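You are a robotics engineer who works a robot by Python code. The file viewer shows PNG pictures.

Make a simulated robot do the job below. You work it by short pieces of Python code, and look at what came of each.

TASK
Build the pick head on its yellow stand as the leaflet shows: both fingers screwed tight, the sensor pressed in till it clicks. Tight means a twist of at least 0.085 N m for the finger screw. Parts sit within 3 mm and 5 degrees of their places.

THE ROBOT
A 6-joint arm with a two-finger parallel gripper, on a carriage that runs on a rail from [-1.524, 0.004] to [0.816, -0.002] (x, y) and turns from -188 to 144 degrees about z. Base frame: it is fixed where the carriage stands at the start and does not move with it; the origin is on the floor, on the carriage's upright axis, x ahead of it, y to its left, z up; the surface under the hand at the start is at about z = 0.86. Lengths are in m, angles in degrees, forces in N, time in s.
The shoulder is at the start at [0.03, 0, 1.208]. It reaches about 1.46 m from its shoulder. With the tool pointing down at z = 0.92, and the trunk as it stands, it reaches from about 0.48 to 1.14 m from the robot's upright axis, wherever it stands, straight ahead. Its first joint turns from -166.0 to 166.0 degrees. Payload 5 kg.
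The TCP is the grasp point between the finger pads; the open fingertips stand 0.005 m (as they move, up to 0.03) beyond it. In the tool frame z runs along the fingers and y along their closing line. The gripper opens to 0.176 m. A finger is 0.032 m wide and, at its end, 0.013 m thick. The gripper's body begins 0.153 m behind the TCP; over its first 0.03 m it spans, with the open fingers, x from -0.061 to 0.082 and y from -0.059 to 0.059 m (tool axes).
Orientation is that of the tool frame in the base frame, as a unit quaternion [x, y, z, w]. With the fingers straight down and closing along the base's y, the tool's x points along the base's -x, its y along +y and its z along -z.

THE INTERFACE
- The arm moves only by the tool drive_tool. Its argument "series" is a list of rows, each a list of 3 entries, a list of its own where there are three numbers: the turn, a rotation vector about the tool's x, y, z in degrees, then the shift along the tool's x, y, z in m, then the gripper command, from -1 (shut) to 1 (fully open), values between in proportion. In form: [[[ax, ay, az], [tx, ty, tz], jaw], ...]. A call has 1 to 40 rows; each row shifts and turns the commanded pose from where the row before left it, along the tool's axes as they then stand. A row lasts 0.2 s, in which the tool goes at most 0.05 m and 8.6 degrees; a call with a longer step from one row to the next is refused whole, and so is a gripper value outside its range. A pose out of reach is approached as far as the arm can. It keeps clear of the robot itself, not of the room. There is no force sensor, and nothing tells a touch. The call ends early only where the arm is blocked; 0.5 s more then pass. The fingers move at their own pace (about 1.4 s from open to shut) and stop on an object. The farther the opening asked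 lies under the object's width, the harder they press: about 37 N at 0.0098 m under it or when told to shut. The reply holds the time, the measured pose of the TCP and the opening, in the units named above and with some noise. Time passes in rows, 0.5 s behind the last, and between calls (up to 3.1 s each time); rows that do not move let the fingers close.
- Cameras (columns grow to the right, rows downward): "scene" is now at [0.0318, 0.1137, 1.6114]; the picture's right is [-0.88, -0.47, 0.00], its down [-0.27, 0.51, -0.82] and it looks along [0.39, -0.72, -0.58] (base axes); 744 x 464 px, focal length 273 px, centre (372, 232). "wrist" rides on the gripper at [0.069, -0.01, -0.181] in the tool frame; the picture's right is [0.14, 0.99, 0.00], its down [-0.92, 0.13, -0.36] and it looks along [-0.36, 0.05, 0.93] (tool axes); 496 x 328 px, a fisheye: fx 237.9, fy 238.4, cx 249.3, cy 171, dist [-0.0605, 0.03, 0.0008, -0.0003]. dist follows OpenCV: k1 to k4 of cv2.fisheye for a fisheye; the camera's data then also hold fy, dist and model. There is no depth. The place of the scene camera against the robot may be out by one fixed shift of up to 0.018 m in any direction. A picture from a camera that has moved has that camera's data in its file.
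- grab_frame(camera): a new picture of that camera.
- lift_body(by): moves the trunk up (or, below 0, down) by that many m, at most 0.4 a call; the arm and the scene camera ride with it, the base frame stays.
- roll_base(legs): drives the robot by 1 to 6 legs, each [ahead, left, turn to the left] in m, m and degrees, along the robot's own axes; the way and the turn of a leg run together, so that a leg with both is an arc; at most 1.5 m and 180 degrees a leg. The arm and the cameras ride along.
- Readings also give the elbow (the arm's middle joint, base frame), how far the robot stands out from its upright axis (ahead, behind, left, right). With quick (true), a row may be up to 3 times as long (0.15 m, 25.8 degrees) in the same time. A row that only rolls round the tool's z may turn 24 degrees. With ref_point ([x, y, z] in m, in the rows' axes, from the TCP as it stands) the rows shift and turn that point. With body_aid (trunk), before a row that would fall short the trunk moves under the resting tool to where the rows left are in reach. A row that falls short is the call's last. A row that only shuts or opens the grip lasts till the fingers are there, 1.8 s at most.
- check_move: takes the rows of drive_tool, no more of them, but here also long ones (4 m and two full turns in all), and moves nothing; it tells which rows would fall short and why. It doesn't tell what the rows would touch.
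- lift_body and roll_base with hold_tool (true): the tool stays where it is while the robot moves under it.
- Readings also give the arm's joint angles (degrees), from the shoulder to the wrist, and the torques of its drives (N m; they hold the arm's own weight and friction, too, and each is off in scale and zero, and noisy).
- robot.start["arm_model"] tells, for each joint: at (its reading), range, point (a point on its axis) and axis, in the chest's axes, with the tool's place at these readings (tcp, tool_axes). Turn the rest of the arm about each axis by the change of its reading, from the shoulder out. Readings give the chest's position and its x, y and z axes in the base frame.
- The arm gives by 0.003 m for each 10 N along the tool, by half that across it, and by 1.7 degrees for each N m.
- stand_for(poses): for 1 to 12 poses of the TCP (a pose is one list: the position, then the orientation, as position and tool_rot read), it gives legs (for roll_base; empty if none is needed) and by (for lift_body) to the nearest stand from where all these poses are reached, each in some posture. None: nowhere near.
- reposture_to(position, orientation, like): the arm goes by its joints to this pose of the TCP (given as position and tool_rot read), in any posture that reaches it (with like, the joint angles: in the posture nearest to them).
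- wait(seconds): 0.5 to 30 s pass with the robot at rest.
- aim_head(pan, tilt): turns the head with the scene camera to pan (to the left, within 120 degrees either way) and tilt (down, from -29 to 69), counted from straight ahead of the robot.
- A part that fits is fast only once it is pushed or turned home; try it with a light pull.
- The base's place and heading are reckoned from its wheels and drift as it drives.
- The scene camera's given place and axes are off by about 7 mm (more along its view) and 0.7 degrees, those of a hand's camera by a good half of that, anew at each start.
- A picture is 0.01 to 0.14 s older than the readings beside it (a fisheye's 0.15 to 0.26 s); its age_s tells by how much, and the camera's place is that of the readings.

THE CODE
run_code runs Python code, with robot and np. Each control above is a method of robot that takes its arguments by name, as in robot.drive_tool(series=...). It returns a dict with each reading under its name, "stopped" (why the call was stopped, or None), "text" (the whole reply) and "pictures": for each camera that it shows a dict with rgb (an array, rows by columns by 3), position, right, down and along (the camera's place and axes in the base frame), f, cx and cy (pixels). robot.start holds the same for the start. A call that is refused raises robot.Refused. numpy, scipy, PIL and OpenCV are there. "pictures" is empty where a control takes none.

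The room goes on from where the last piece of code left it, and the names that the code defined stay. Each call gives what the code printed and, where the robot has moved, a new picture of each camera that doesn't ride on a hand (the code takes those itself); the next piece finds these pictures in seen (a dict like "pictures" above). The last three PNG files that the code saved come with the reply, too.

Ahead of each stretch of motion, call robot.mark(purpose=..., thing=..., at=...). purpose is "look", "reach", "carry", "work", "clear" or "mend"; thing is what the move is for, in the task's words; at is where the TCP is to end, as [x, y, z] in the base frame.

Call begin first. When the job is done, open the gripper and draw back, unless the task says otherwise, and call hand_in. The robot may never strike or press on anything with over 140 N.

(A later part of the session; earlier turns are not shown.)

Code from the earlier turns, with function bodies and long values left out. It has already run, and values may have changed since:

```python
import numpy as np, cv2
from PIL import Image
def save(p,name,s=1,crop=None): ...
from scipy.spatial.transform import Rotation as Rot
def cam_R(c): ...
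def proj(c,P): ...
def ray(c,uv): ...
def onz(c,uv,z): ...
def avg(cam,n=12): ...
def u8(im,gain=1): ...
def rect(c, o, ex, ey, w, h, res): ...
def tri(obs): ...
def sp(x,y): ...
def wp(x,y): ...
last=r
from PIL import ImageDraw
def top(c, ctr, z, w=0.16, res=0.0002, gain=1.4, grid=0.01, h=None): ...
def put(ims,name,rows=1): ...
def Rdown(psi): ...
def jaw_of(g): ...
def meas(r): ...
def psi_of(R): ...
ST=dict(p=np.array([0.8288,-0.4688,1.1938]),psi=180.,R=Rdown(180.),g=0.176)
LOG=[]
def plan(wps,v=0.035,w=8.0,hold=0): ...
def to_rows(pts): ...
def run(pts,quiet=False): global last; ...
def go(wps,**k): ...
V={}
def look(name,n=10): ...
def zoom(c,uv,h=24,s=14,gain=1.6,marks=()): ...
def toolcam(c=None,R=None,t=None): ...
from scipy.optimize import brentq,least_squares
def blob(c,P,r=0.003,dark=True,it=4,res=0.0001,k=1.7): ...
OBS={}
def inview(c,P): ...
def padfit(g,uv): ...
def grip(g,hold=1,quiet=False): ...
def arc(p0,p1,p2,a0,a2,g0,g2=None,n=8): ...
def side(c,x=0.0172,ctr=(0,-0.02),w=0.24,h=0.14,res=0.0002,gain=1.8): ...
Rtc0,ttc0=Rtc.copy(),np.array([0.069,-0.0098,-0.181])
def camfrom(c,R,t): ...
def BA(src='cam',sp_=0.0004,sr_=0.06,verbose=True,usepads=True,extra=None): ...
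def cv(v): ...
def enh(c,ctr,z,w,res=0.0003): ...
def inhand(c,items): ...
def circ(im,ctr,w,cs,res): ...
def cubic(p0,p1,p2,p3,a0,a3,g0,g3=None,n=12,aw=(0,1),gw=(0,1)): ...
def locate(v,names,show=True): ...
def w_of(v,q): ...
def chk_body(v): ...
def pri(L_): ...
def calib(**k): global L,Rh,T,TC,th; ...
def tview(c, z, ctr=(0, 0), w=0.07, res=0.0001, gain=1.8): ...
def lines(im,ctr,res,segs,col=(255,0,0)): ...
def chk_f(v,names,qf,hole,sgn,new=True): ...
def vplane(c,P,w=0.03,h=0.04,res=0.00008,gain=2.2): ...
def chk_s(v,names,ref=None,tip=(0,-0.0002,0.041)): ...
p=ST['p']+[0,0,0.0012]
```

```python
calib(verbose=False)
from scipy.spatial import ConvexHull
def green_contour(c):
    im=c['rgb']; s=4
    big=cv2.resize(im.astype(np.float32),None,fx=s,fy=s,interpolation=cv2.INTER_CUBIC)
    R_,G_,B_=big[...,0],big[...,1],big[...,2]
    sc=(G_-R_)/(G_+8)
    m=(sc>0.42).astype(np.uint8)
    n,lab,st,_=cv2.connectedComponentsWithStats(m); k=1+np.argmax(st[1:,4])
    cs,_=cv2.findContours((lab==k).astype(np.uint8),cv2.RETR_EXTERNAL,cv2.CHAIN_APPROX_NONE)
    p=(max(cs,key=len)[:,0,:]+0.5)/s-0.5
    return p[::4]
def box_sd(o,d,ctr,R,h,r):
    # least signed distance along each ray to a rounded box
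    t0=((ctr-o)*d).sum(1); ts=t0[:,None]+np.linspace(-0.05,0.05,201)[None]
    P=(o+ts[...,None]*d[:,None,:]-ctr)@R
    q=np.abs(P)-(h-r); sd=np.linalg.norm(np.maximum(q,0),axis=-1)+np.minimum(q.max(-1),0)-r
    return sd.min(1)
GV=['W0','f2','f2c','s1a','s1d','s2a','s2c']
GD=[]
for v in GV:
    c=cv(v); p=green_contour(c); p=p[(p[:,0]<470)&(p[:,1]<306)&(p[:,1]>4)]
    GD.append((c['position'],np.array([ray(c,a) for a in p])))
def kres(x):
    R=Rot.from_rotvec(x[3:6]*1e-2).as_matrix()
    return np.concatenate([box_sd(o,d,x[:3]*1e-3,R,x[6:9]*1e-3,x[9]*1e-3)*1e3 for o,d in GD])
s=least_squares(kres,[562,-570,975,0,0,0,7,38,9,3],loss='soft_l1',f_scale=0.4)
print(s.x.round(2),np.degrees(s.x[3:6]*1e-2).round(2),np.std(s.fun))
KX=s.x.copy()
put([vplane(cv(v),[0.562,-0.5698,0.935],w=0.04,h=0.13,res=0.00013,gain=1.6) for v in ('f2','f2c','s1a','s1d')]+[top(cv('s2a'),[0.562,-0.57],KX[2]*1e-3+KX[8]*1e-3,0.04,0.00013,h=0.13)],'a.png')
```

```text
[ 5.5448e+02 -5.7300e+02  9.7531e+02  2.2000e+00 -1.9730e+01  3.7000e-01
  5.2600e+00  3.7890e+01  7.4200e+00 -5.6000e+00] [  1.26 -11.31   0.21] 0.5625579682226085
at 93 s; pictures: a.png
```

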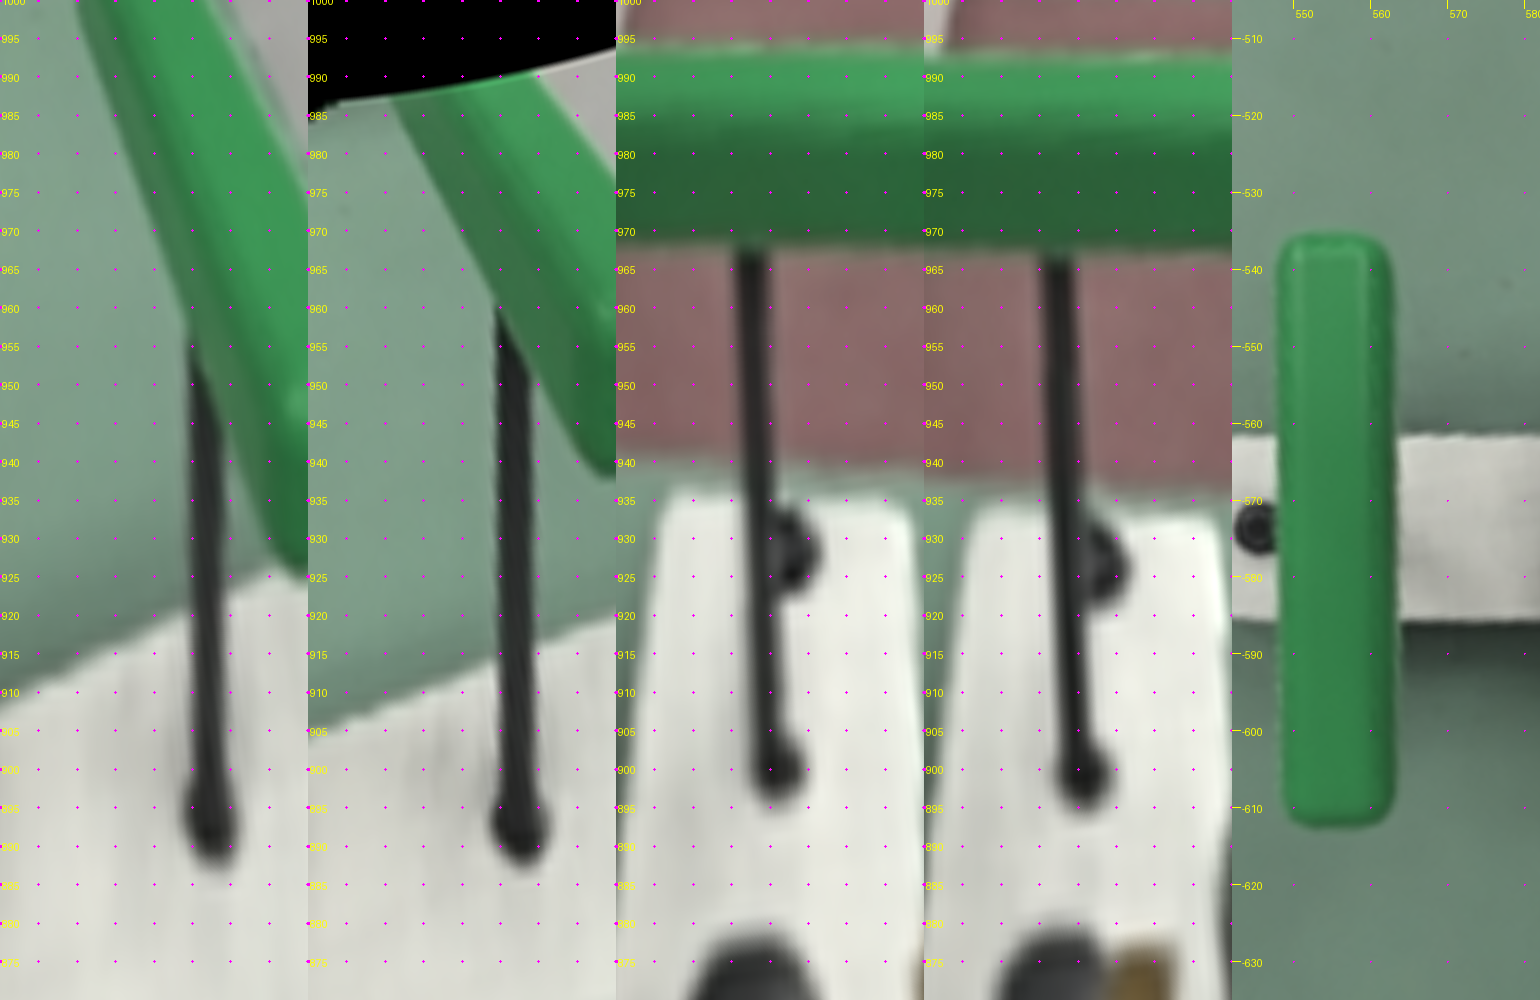

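```python
s=least_squares(kres,[555,-573,975,3,0,0,7,38,8,3],loss='soft_l1',f_scale=0.4,bounds=([500,-600,900,-8,-5,-8,4,30,4,1.5],[600,-500,1100,8,5,8,12,50,14,6]))
print(s.x.round(2),np.degrees(s.x[3:6]*1e-2).round(2),np.std(s.fun)); KX=s.x.copy()
def shaft_pts(c,P0,P1,zs,w=0.014):
    """centre pixels of a dark rod between P0 and P1"""
    P0,P1=np.array(P0),np.array(P1); out=[]
    for z in zs:
        P=P0+(P1-P0)*(z-P0[2])/(P1[2]-P0[2]); d=P-c['position']; ex=np.cross(d,P1-P0); ex/=np.linalg.norm(ex)
        for it in range(2):
            im=rect(c,P,ex,[0,0,1],w,0.002,0.0001).mean(2).mean(0); a=(np.arange(len(im))-len(im)/2)*0.0001
            k=np.argmin(im); lo=im[k]; l=im[:max(k-25,3)].max(); rr=im[min(k+25,len(im)-3):].max()
            i=k
            while i>0 and im[i]<(lo+l)/2: i-=1
            j=k
            while j<len(im)-1 and im[j]<(lo+rr)/2: j+=1
            P=P+ex*(a[i]+a[j])/2
        out.append((proj(c,P),a[j]-a[i]))
    return out
SO=[]
for v,zs in (('f2',np.arange(0.902,0.94,0.005)),('f2c',np.arange(0.902,0.945,0.005)),('s1a',[0.9,0.904,0.908,0.94,0.945,0.95,0.955]),('s1d',[0.9,0.904,0.908,0.94,0.945,0.95,0.955])):
    c=cv(v); o=shaft_pts(c,[0.554,-0.5695,0.89],[0.5548,-0.573,0.975],zs); print(v,[round(a[1]*1000,1) for a in o])
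    SO+=[(c['position'],ray(c,a[0])) for a in o]
def sres(x):
    a=np.array([x[0],x[1],890.])*1e-3; u=np.array([x[2],x[3],1.]); u/=np.linalg.norm(u)
    return np.array([1e3*np.dot(a-o,np.cross(u,d))/np.linalg.norm(np.cross(u,d)) for o,d in SO])
s=least_squares(sres,[554,-569.5,0,0]); print(s.x,np.degrees(s.x[2:]),s.fun.round(2)); KS=s.x
print('at handle',KS[:2]+KS[2:]*(KX[2]-890))
put([top(cv(v),[0.554,-0.57],0.890,0.03,0.00008) for v in ('f2','f2c','s1a','s1d')],'a.png')
```

```text
[ 5.5443e+02 -5.7295e+02  9.7523e+02  2.3800e+00 -4.9800e+00  3.6000e-01
  6.4000e+00  3.8230e+01  7.1000e+00  1.5000e+00] [ 1.36 -2.85  0.21] 0.6879141281659015
f2 [np.float64(4.6), np.float64(4.5), np.float64(4.4), np.float64(4.3), np.float64(4.3), np.float64(4.8), np.float64(4.6), np.float64(4.4)]
f2c [np.float64(4.9), np.float64(4.8), np.float64(4.7), np.float64(4.6), np.float64(4.8), np.float64(4.8), np.float64(4.8), np.float64(4.7), np.float64(4.7)]
s1a [np.float64(4.9), np.float64(4.8), np.float64(4.7), np.float64(4.2), np.float64(4.1), np.float64(4.2), np.float64(4.5)]
s1d [np.float64(4.2), np.float64(4.3), np.float64(4.2), np.float64(4.8), np.float64(4.8), np.float64(4.6), np.float64(4.6)]
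[ 5.53919583e+02 -5.70475568e+02 -3.53351003e-03 -3.63799573e-02] [-0.20245521 -2.08441801] [-0.08 -0.05 -0.07  0.12 -0.05  0.08  0.01 -0.06  0.03  0.06  0.09 -0.03
 -0.05 -0.02  0.01  0.04 -0.03  0.05  0.08  0.06  0.01  0.03  0.    0.18
  0.   -0.07 -0.09 -0.13 -0.06  0.01 -0.07]
at handle [ 553.61842006 -573.57625072]
at 93 s; pictures: a.png
```

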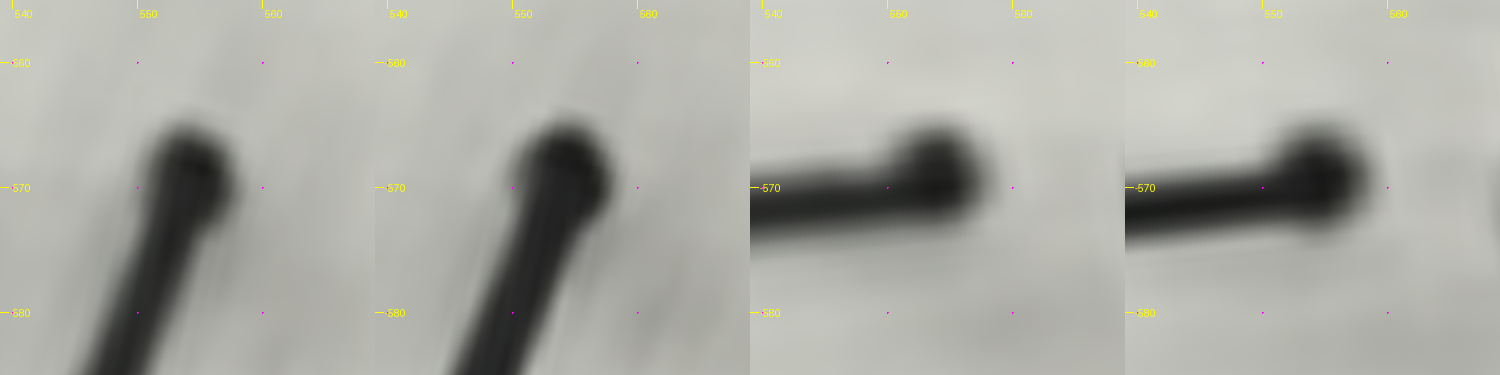

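```python
def Ratt(a):
    a=np.atleast_1d(np.array(a,float)); a=np.r_[a,0,0][:3]
    return Rot.from_rotvec([a[1],a[2],0],degrees=True).as_matrix()@Rdown(a[0])
def att(a): return np.r_[np.atleast_1d(np.array(a,float)),0,0][:3]
ST['a']=att(ST['psi'])
def plan(wps,v=0.035,w=8.0,hold=0):
    P=np.array([ST['p']]+[np.array(a[0],float) for a in wps]); A=np.array([ST['a']]+[att(a[1]) for a in wps]); G=[ST['g']]+[a[2] for a in wps]
    L_=[0]
    for i in range(1,len(P)):
        vi=wps[i-1][3] if len(wps[i-1])>3 else v
        L_.append(L_[-1]+max(np.linalg.norm(P[i]-P[i-1])/vi,np.linalg.norm(A[i]-A[i-1])/w,1e-3))
    T_=L_[-1]; ramp=min(2.,T_/2); n=int(np.ceil(T_+ramp))
    tt=np.arange(1,n+1)*(T_+ramp)/n
    s=np.where(tt<ramp,tt**2/(2*ramp),np.where(tt<T_,tt-ramp/2,T_-(T_+ramp-tt)**2/(2*ramp)))
    out=[(np.array([np.interp(x,L_,P[:,k]) for k in range(3)]),np.array([np.interp(x,L_,A[:,k]) for k in range(3)]),float(np.interp(x,L_,G))) for x in s]
    out[-1]=(P[-1],A[-1],G[-1])
    return out+[out[-1]]*hold
def to_rows(pts):
    p,R=ST['p'],ST['R']; rows=[]
    for q,a,g in pts:
        Rn=Ratt(a); rv=Rot.from_matrix(R.T@Rn).as_rotvec(degrees=True)
        rows.append([(rv.round(5)+0.).tolist(),((R.T@(q-p)).round(7)+0.).tolist(),jaw_of(g)]); p,R=q,Rn
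    return rows
def run(pts,quiet=False):
    global last
    while pts:
        seg,pts=pts[:40],pts[40:]
        r=robot.drive_tool(series=to_rows(seg)); last=r
        q,a,g=seg[-1]; a=att(a); ST.update(p=np.array(q),psi=a[0],a=a,R=Ratt(a),g=g)
        p,R=meas(r); LOG.append((dict(ST),{k:v for k,v in r.items() if k!='pictures'}))
        e=Rot.from_matrix(R@ST['R'].T).as_rotvec(degrees=True)
        if not quiet or r['stopped']: print('t',r['t'],'pos',p,'err mm',((p-ST['p'])*1000).round(1),'rot err',e.round(2),'gap',r['finger_gap'],'J',r['joint angles'],'tq',r['joint torques'],'stopped',r['stopped'])
        if r['stopped']: print(r['text']); break
    return r
def grip(g,hold=1,quiet=False): return run([(ST['p'],ST['a'],g)]*(1+hold),quiet)
aK=np.array([179.8,1.9,-0.3]); uK=np.array([-0.0035,-0.0364,1.]); pK=np.array([0.5538,-0.5734,0.9752])+0.008*uK
p1=np.r_[ST['p'][:2],1.022]; hov=pK+0.04*uK+[-0.001,0,0]
wps=[(p1,ST['a'],0.022,0.022)]+cubic(p1,p1+[0,0,0.04],hov+[0.02,0,0.07],hov,ST['a'],aK,0.022,0.098,n=20,gw=(0.1,0.6))
print(np.array([w[0] for w in wps]).round(3)[-6:])
robot.mark(purpose='reach',thing='green T-handle hex key in the rack',at=pK.round(4).tolist())
r=go(wps,v=0.04,hold=2)
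c=look('k1'); save(u8(c['rgb'],1.4),'w.png',3)
put([tview(c,0.041,w=0.11,res=0.00012)],'a.png')
```

```text
[[ 0.621 -0.554  1.058]
 [ 0.6   -0.561  1.054]
 [ 0.582 -0.567  1.048]
 [ 0.568 -0.571  1.041]
 [ 0.558 -0.574  1.033]
 [ 0.553 -0.575  1.023]]
t 96.6 pos [ 0.5521 -0.5764  1.0229] err mm [-0.5 -1.3 -0.3] rot err [ 0.05 -0.28  0.31] gap 0.0976 J [63.0, 31.6, 0.0, 117.6, 2.3, 32.2, -65.0] tq [-2.48, -44.31, 1.08, -11.59, 0.65, -0.9, -0.68] stopped None
at 97 s; pictures: scene, w.png, a.png
```

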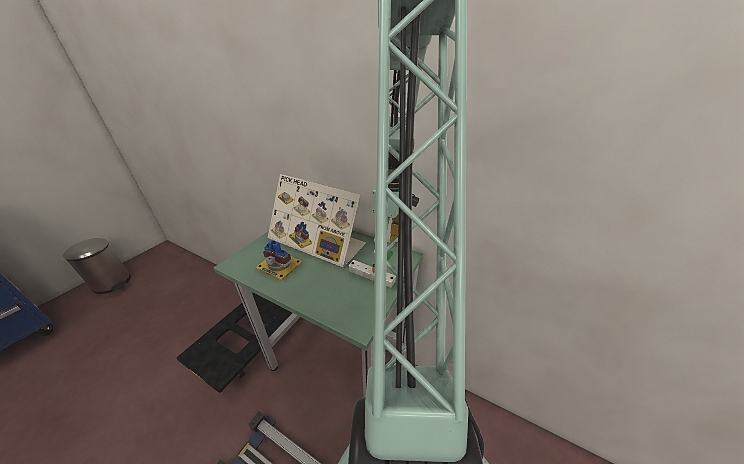

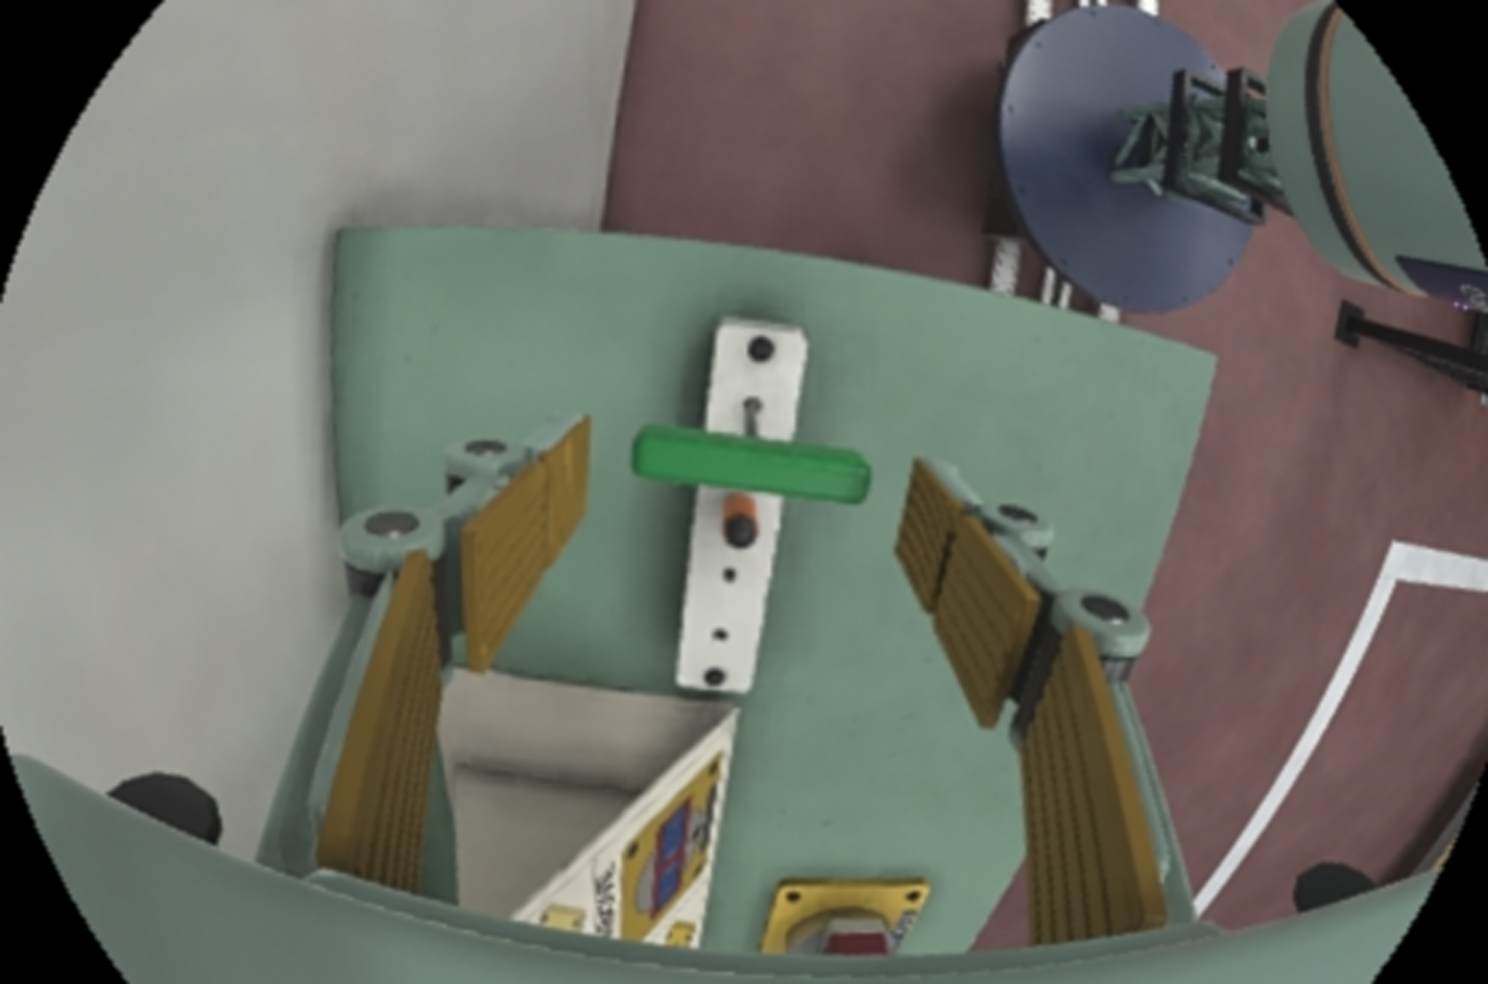

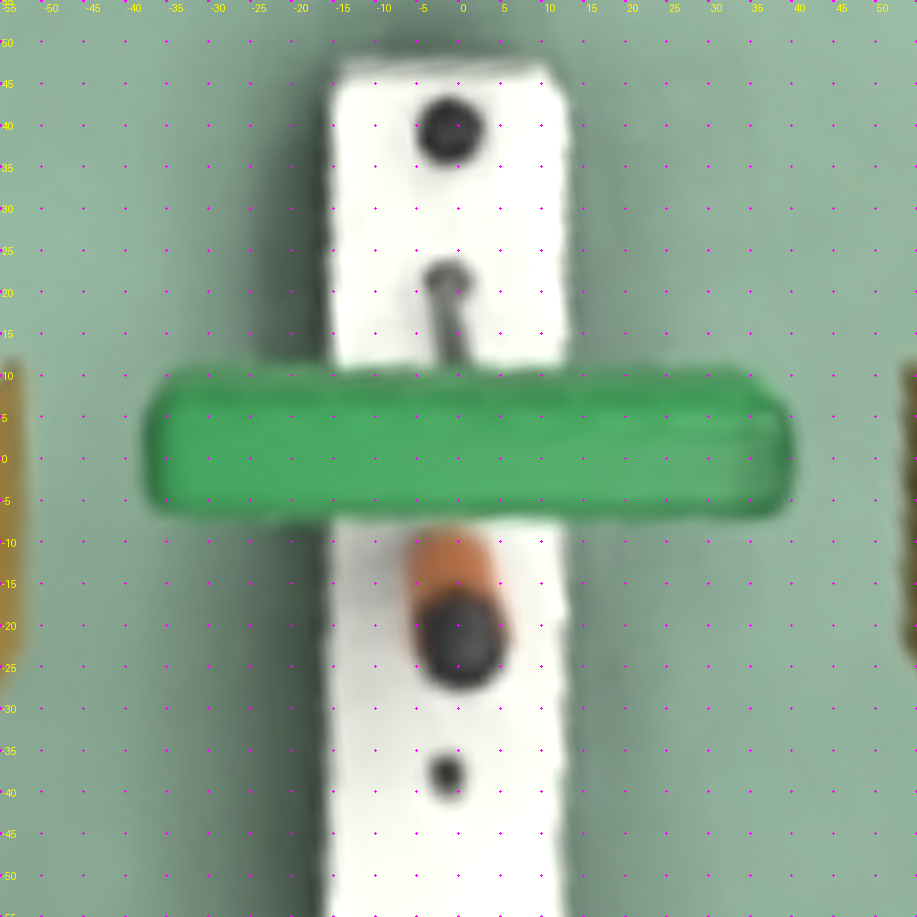

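```python
locate('k1',['r0','r1','t1','t2','s1','s4']); calib(verbose=False)
def t_of(v,P): return T[v][0].T@(np.array(P)-T[v][1])
print('handle',t_of('k1',[0.5538,-0.5734,0.9752])*1000,'hole',t_of('k1',[KS[0]*1e-3,KS[1]*1e-3,0.89])*1000)
r=go([(ST['p']-0.04*uK+[0,0.0011,0],ST['a'],0.098)],v=0.018,hold=2)
c=look('k2'); locate('k2',['r0','r1','t1','t2']); calib(verbose=False)
print('handle',t_of('k2',[0.5538,-0.5734,0.9752])*1000,'hole',t_of('k2',[KS[0]*1e-3,KS[1]*1e-3,0.89])*1000)
put([tview(c,0.001,w=0.11,res=0.00012)],'a.png')
```

```text
r0 [253.2 116. ] [-1.59 -0.7   0.  ] 5.72
   r1 [237.7 225.2] [-2.66 -0.98  0.  ] 5.42
   t1 [309.2 219.6] [-2.28 -1.35  0.  ] 1.99
   t2 [329.9 176.2] [-4.95 -0.68  0.  ] 1.95
   s1 [303.9 298.3] [-4.1  -1.95  0.  ] 5.41
   s4 [263.9 298.5] [-3.86 -1.19  0.  ] 5.46
handle [ 0.37715546  0.67869238 48.17891423] hole [  1.22857443   0.673361   133.42492095]
t 97.9 pos [ 0.5538 -0.5739  0.9837] err mm [ 1.  -1.3  0.5] rot err [-0.18  0.06  0.2 ] gap 0.0976 J [62.8, 34.6, 0.0, 118.8, 2.2, 28.0, -64.8] tq [-1.91, -47.43, 3.06, -9.61, 0.4, -0.9, -0.61] stopped None
   r0 [253.5 121.2] [-0.13 -0.04  0.  ] 5.79
   r1 [236.5 241.3] [ 0.02 -0.17  0.  ] 5.73
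   t1 [314.1 233.3] [ 0.1  -0.85  0.  ] 1.72
   t2 [338.1 188.5] [-0.19  1.78  0.  ] 1.86
handle [0.18881564 0.1865594  8.18143714] hole [ 0.42510752  0.56996569 93.43050616]
at 98 s; pictures: scene, a.png
```

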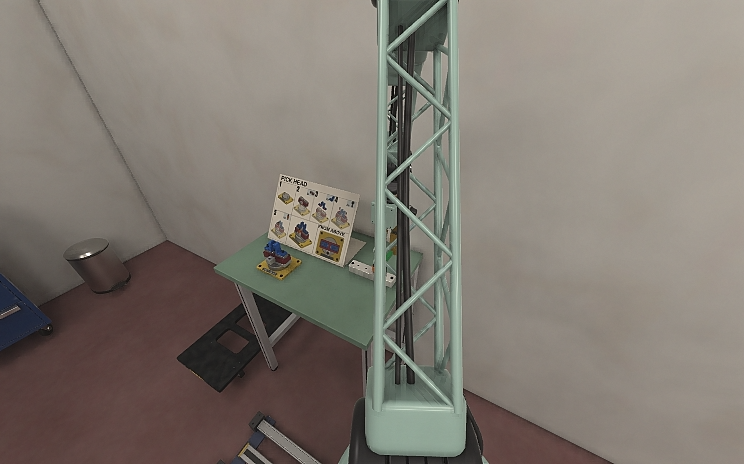

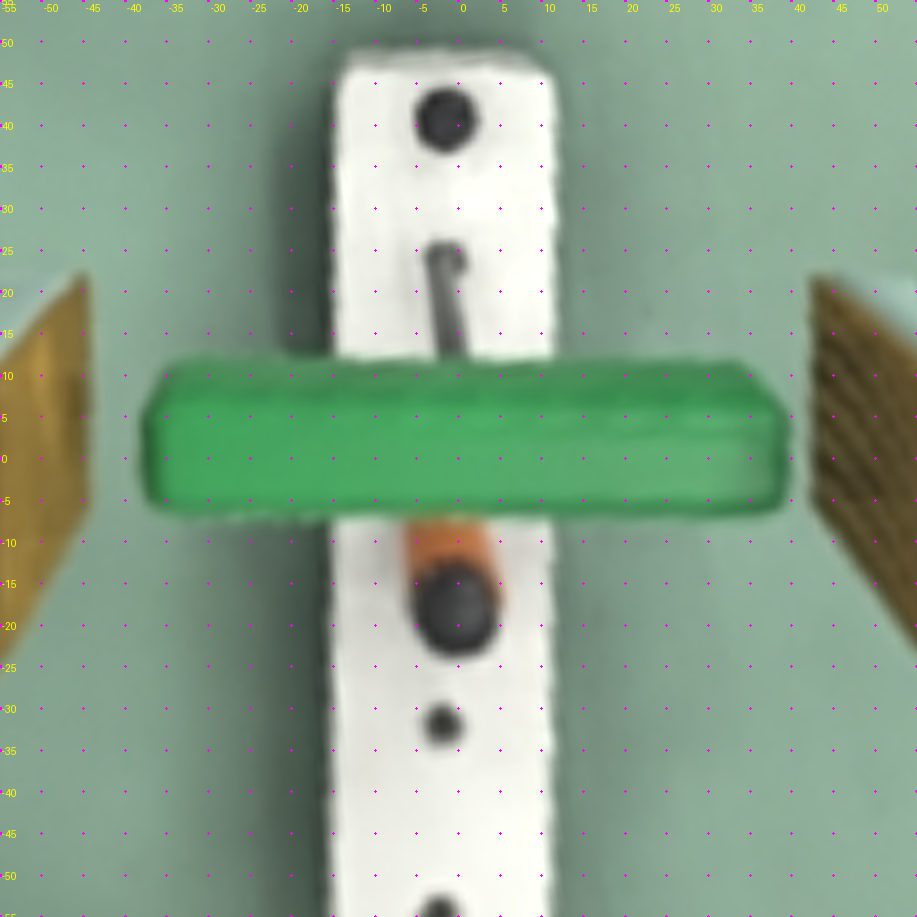

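```python
del OBS['k1','t2'],OBS['k2','t2']
KEY_HOME=dict(p=ST['p'].copy(),a=ST['a'].copy())
r=grip(0.0,hold=2)
c=look('k3')
robot.mark(purpose='carry',thing='hex key to the screw of the near finger',at=[0.9346,-0.4409,1.07])
r=go([(ST['p']+0.045*uK,ST['a'],0.0)],v=0.015,hold=1)
c=look('k4'); save(u8(c['rgb'],1.4),'w.png',3)
def axview(c,zr=(0.0,0.15),w=0.03,res=0.00015,gain=2.0,x=0.0):
    """plane x=const of the tool frame: right=+y, down=+z"""
    h=zr[1]-zr[0]; zc=(zr[0]+zr[1])/2
    im=Image.fromarray(u8(rect(toolcam(c,Rh,th),[x,0,zc],[0,1,0],[0,0,1],w,h,res),gain)); d=ImageDraw.Draw(im); nx,ny=im.size
    for z in np.arange(np.ceil(zr[0]/0.01),zr[1]/0.01)*0.01:
        v=(z-zc)/res+ny/2; d.text((2,v-5),'%d'%round(z*1000),fill=(255,255,0))
        for y in np.arange(-6,7)*0.005: u=y/res+nx/2; d.ellipse([u-1,v-1,u+1,v+1],fill=(255,0,255))
    return np.array(im)
put([axview(V[v],(0.03,0.18)) for v in ('k2','k3','k4')],'a.png')
put([tview(V[v],0.001,w=0.1,res=0.00016) for v in ('k2','k3','k4')],'b.png')
```

```text
t 99.1 pos [ 0.5539 -0.574   0.9836] err mm [ 1.1 -1.4  0.4] rot err [-0.18  0.06  0.32] gap 0.0795 J [62.8, 34.6, 0.0, 118.8, 2.2, 28.0, -64.8] tq [-2.47, -47.13, 2.13, -11.22, 0.65, -0.8, -0.66] stopped None
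t 100.6 pos [ 0.5558 -0.5745  1.03  ] err mm [ 3.2 -0.3  1.8] rot err [-0.18  0.06  0.32] gap 0.0795 J [62.7, 31.2, 0.0, 117.4, 1.9, 32.8, -64.3] tq [-1.11, -45.51, 2.26, -11.8, 0.31, -0.76, -0.81] stopped None
at 101 s; pictures: scene, w.png, a.png, b.png
```

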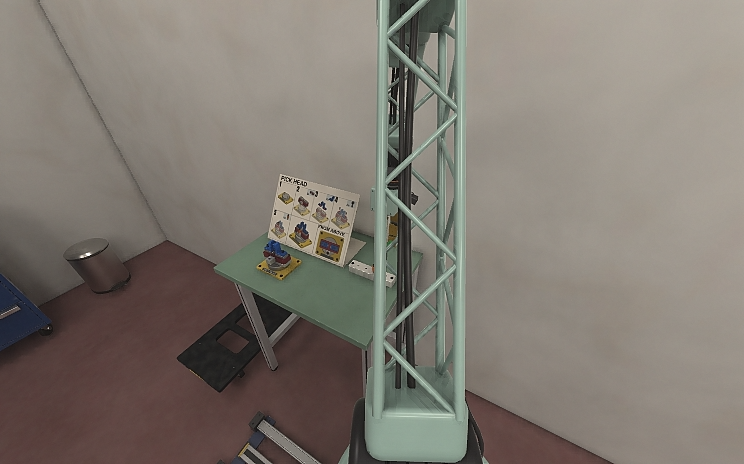

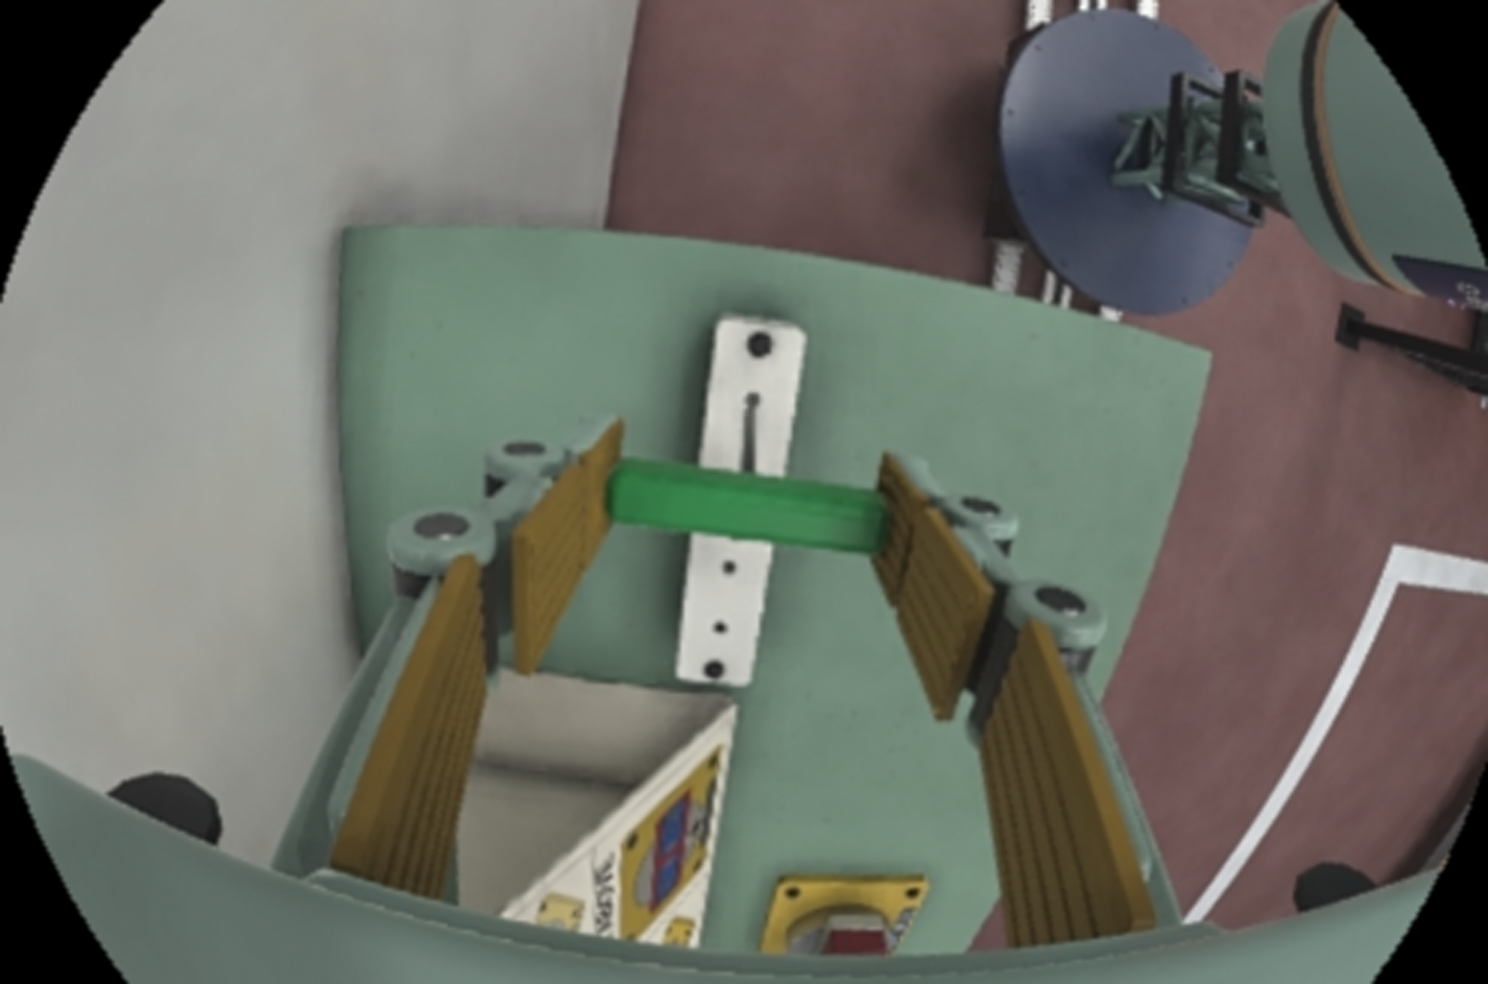

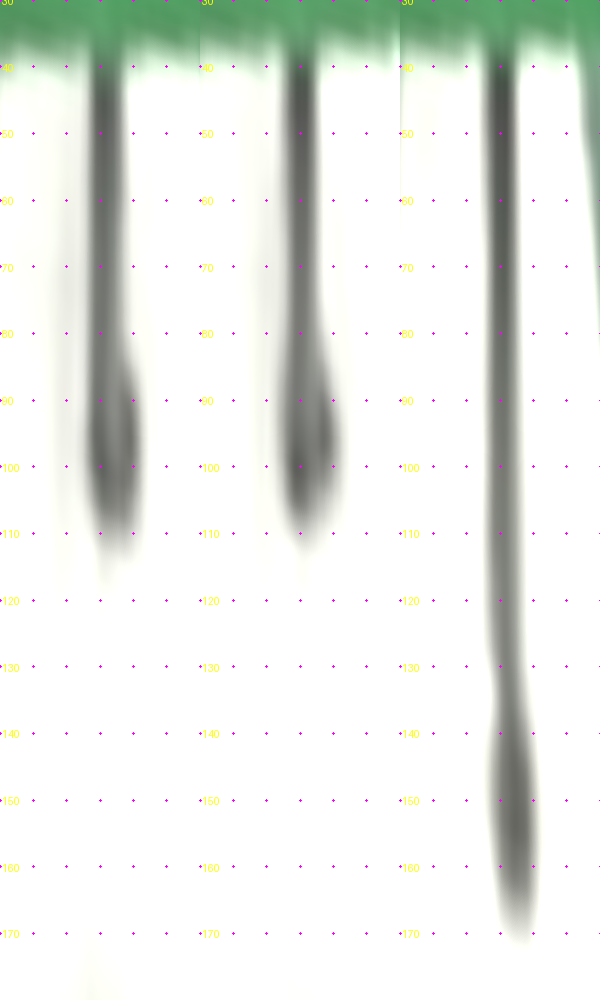

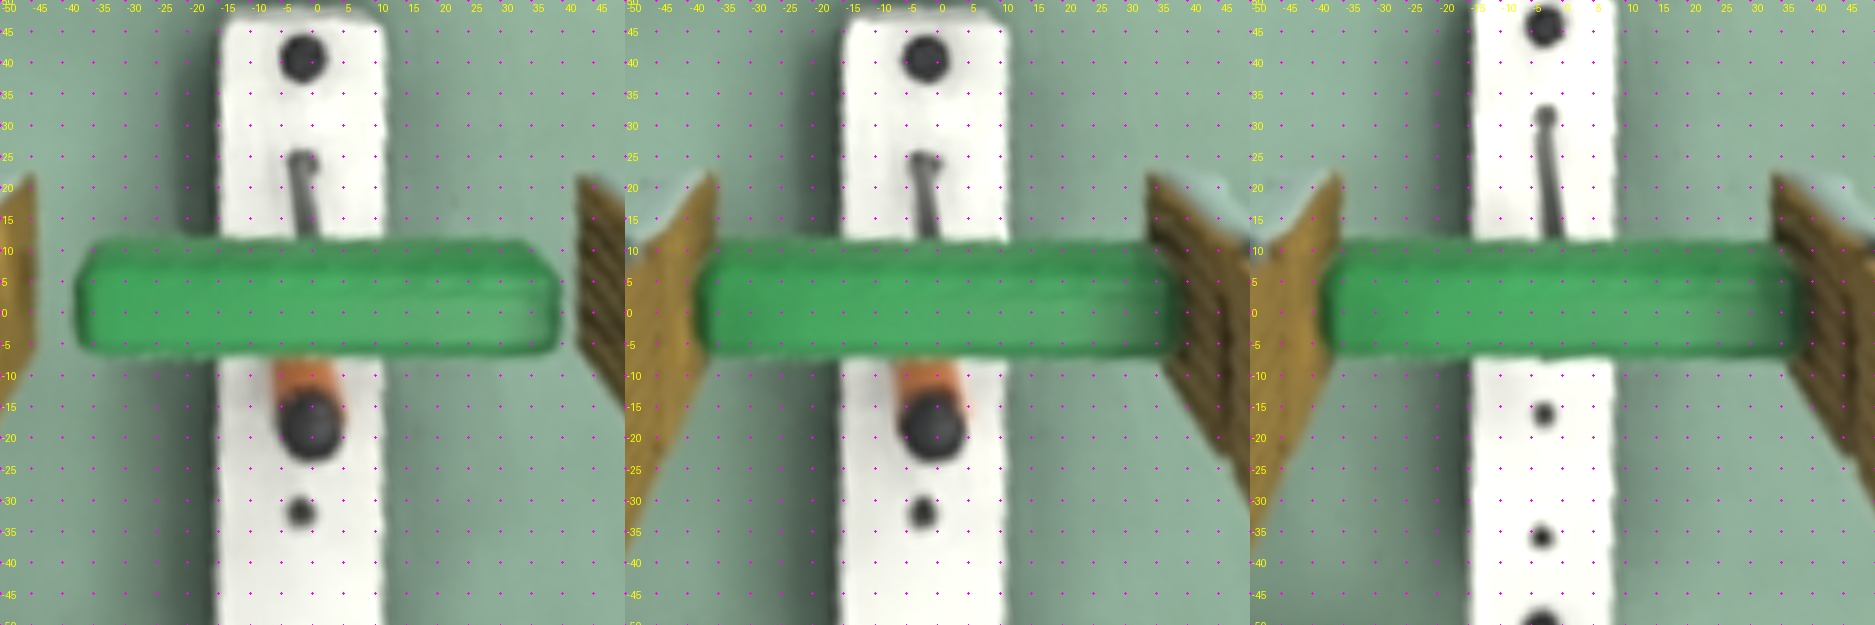

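```python
p0=ST['p']; p3=np.array([0.9340,-0.4412,1.098])
wps=cubic(p0,p0+[0.0,0.0,0.10],p3+[-0.05,-0.005,0.06],p3,ST['a'],np.array([305.,0,0]),0.0,n=20,aw=(0.05,0.95))
print(np.array([w[0] for w in wps]).round(3)[::2])
pts=plan(wps,v=0.035,w=8.2,hold=2); print(robot.check_move(series=to_rows(pts))['text'])
r=run(pts)
c=look('k5',16); save(u8(c['rgb'],1.4),'w.png',3)
locate('k5',['s1','s2','s3','s4','pS'])
put([axview(V[v],(0.03,0.18)) for v in ('k4','k5')],'a.png')
put([top(cv('k5'),[0.945,-0.441],0.954,0.07,0.00007,gain=2.3,grid=0.005)],'b.png')
```

```text
[[ 0.555 -0.573  1.043]
 [ 0.573 -0.566  1.068]
 [ 0.605 -0.554  1.09 ]
 [ 0.648 -0.538  1.107]
 [ 0.698 -0.519  1.119]
 [ 0.751 -0.5    1.126]
 [ 0.804 -0.481  1.129]
 [ 0.853 -0.464  1.126]
 [ 0.895 -0.451  1.119]
 [ 0.924 -0.443  1.106]]
every row is in reach
t 105.0 pos [ 0.9332 -0.4403  1.0984] err mm [-0.8  0.9  0.4] rot err [ 0.1  -0.05  0.13] gap 0.0795 J [32.9, 36.8, 0.0, 93.7, 0.1, 49.4, -157.9] tq [-1.53, -56.32, 1.73, -17.28, 0.37, -0.89, -0.43] stopped None
   s1 [237.3 149.5] [0.26 1.75 0.  ] 5.58
   s2 [188.2 107. ] [0.53 1.96 0.  ] 5.63
   s3 [224.7  65.3] [0.61 1.71 0.  ] 5.56
   s4 [274.9 110.3] [0.3  1.79 0.  ] 5.56
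   pS [213.1 128.6] [-0.01  1.61  0.  ] 6.06
at 105 s; pictures: scene, w.png, a.png, b.png
```

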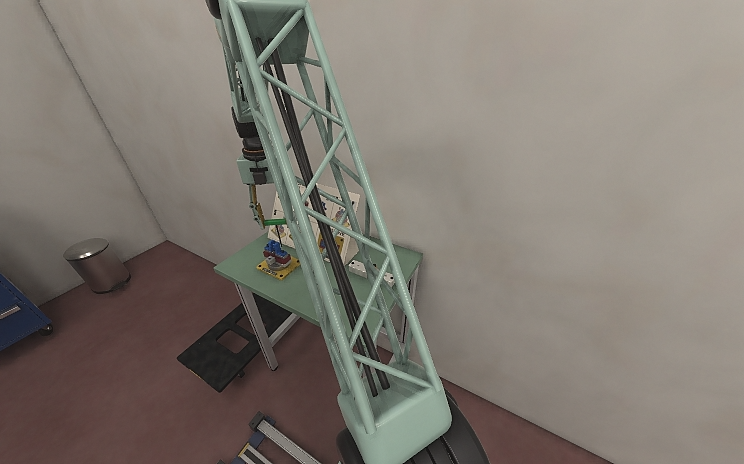

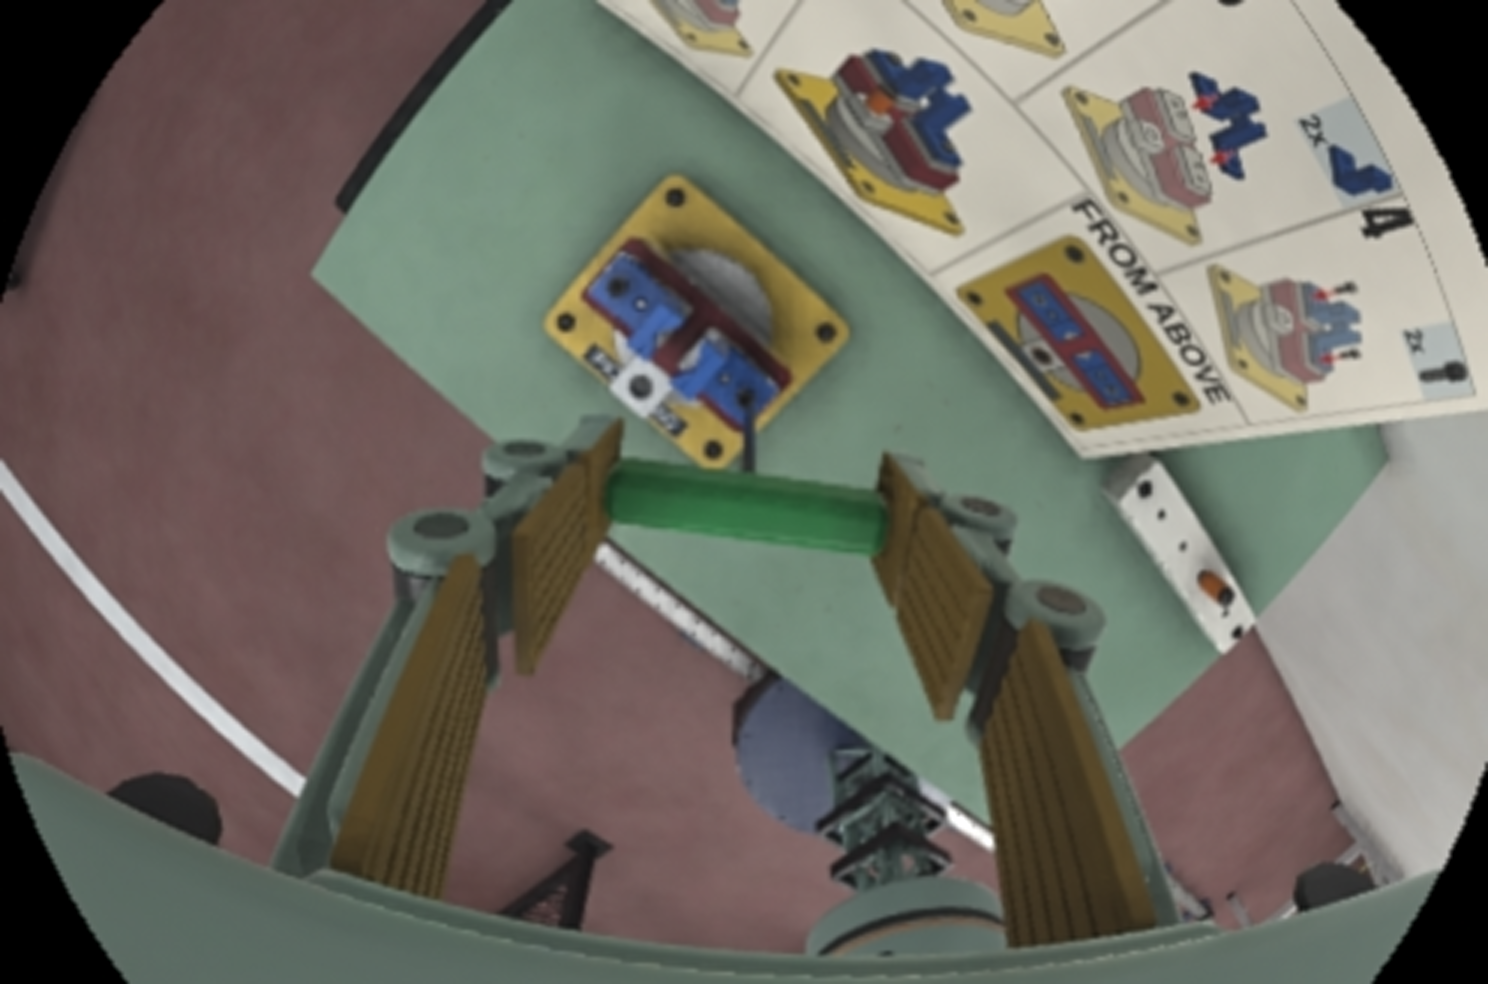

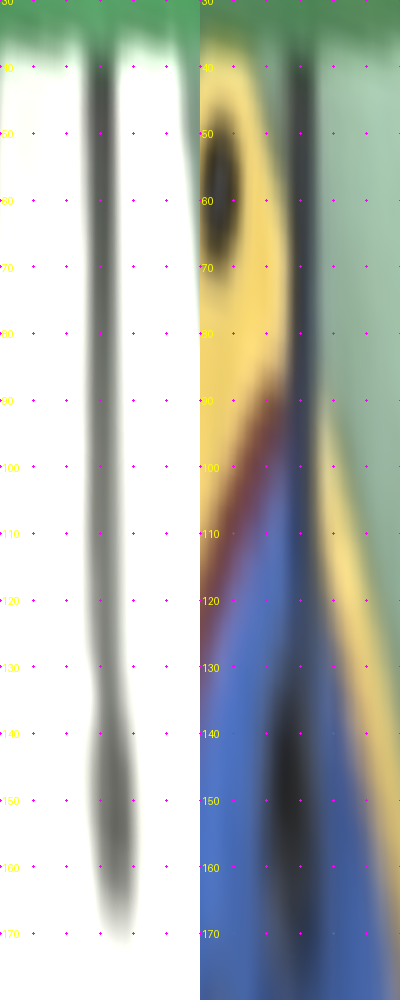

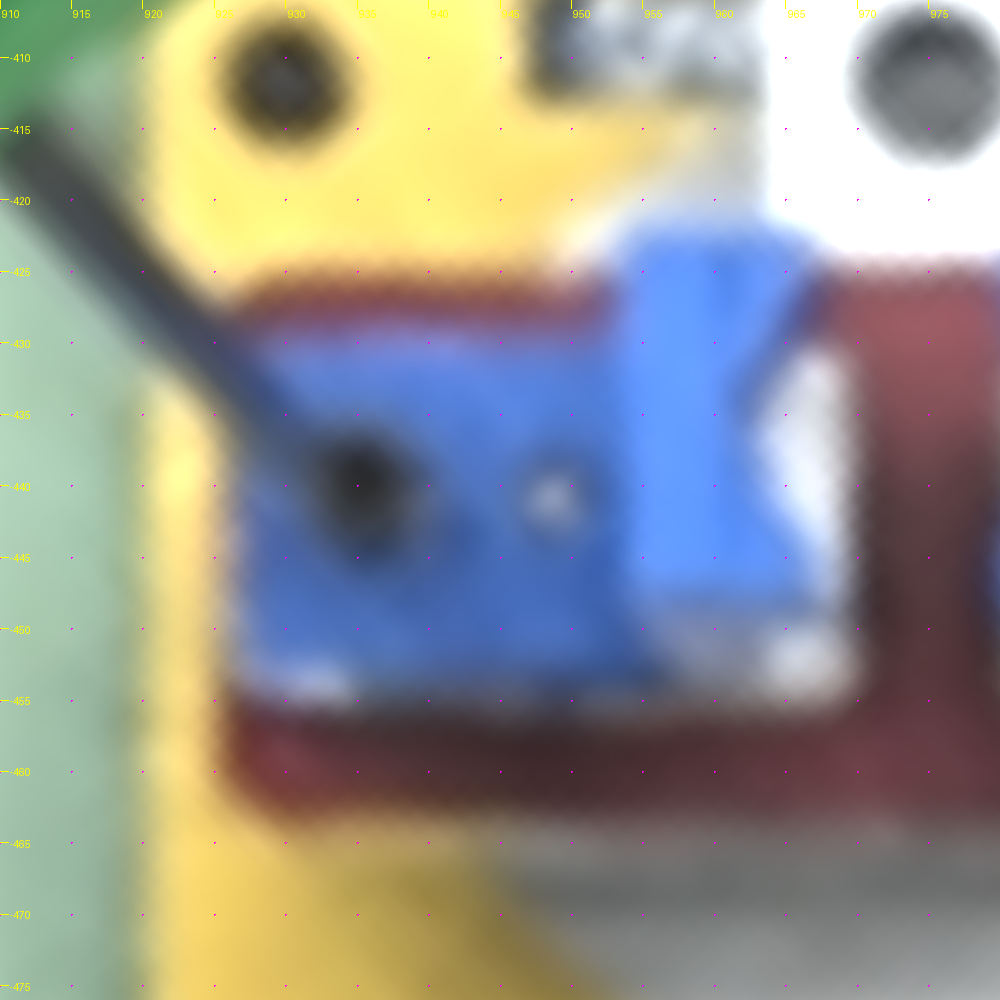

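```python
for v in ('k3','k4'): locate(v,['r0','r1','t1'],False)
calib(verbose=False)
print(th,np.degrees(Rot.from_matrix(Rh@Rtc0.T).as_rotvec()))
for v in ('k1','k2','k3','k4','k5'): print(v,np.degrees(T[v][2][:3]).round(2),(T[v][2][3:]*1000).round(2))
print('k3 handle',t_of('k3',[0.5538,-0.5734,0.9752])*1000,'hole',t_of('k3',[KS[0]*1e-3,KS[1]*1e-3,0.89])*1000,'rack hole centre',t_of('k3',[0.5541,-0.5693,0.89])*1000)
def shaft_y(c,zs=np.arange(0.045,0.12,0.01)):
    tc=toolcam(c,Rh,th); o=shaft_pts(tc,[0,0.0003,0.0],[0,0.0005,0.12],zs,w=0.012)
    ys=[]
    for (uv,w_),z in zip(o,zs):
        d=ray(tc,uv); P=th+d*(0-th[0])/d[0]; ys.append((round(P[2]*1000),round(float(P[1]*1000),2),round(float(w_*1000),1)))
    return ys
for v in ('k3','k4','k5'): print(v,shaft_y(V[v]))
c=cv('k5')
for n,P in (('A',[0.9346,-0.4409,0.953]),('B',[1.0144,-0.4413,0.953])):
    uv,Q,rad=blob(c,P,0.003,it=5); print(n,Q*1000,rad, t_of('k5',Q)*1000)
print('tip',w_of('k5',np.array([0.0003,0.0005,0.119]))*1000)
put([top(c,[0.9346,-0.441],0.954,0.03,0.00004,gain=2.3,grid=0.005),top(c,[1.0144,-0.441],0.954,0.03,0.00004,gain=2.3,grid=0.005)],'b.png')
```

```text
[ 0.06898863 -0.00841453 -0.17841505] [-0.00674643  0.07853774  0.35846772]
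k1 [ 0.02 -0.06 -0.  ] [1.29 0.58 0.84]
k2 [0.02 0.   0.05] [-0.01  0.02  0.19]
k3 [-0.01  0.01  0.07] [-0.2   0.58  0.19]
k4 [-0.   -0.02 -0.11] [-0.06 -0.33  0.07]
k5 [-0.04  0.03 -0.02] [-0.21 -1.38 -0.3 ]
k3 handle [-0.07070912 -0.23795585  8.58447872] hole [ 0.12172616  0.13876318 93.83368784] rack hole centre [-6.24300817e-02  1.31320517e+00  9.38694940e+01]
k3 [(45, 0.02, 4.6), (55, 0.14, 4.6), (65, 0.21, 4.4), (75, 0.32, 4.4), (85, 0.9, 6.4), (95, 1.27, 8.2), (105, 0.22, 5.0), (115, 0.59, 2.5)]
k4 [(45, 0.02, 4.6), (55, 0.19, 4.6), (65, 0.31, 4.4), (75, 0.37, 4.4), (85, 0.34, 4.6), (95, 0.36, 4.6), (105, 0.42, 4.8), (115, 0.49, 4.9)]
k5 [(45, 0.12, 4.6), (55, -0.61, 6.0), (65, 0.21, 4.4), (75, 0.32, 4.2), (85, 0.14, 4.6), (94, -1.65, 8.3), (105, 0.48, 4.5), (115, 1.0, 5.9)]
A [ 934.93195364 -441.55245045  953.        ] 0.003511470703754919 [  1.09364133  -1.52364359 145.09706519]
B [1014.13794188 -441.3836242   953.        ] 0.003870100626757763 [ 46.50941663 -66.41604131 145.13092514]
tip [ 932.80894299 -442.09389452  979.09562177]
at 105 s; pictures: b.png
```

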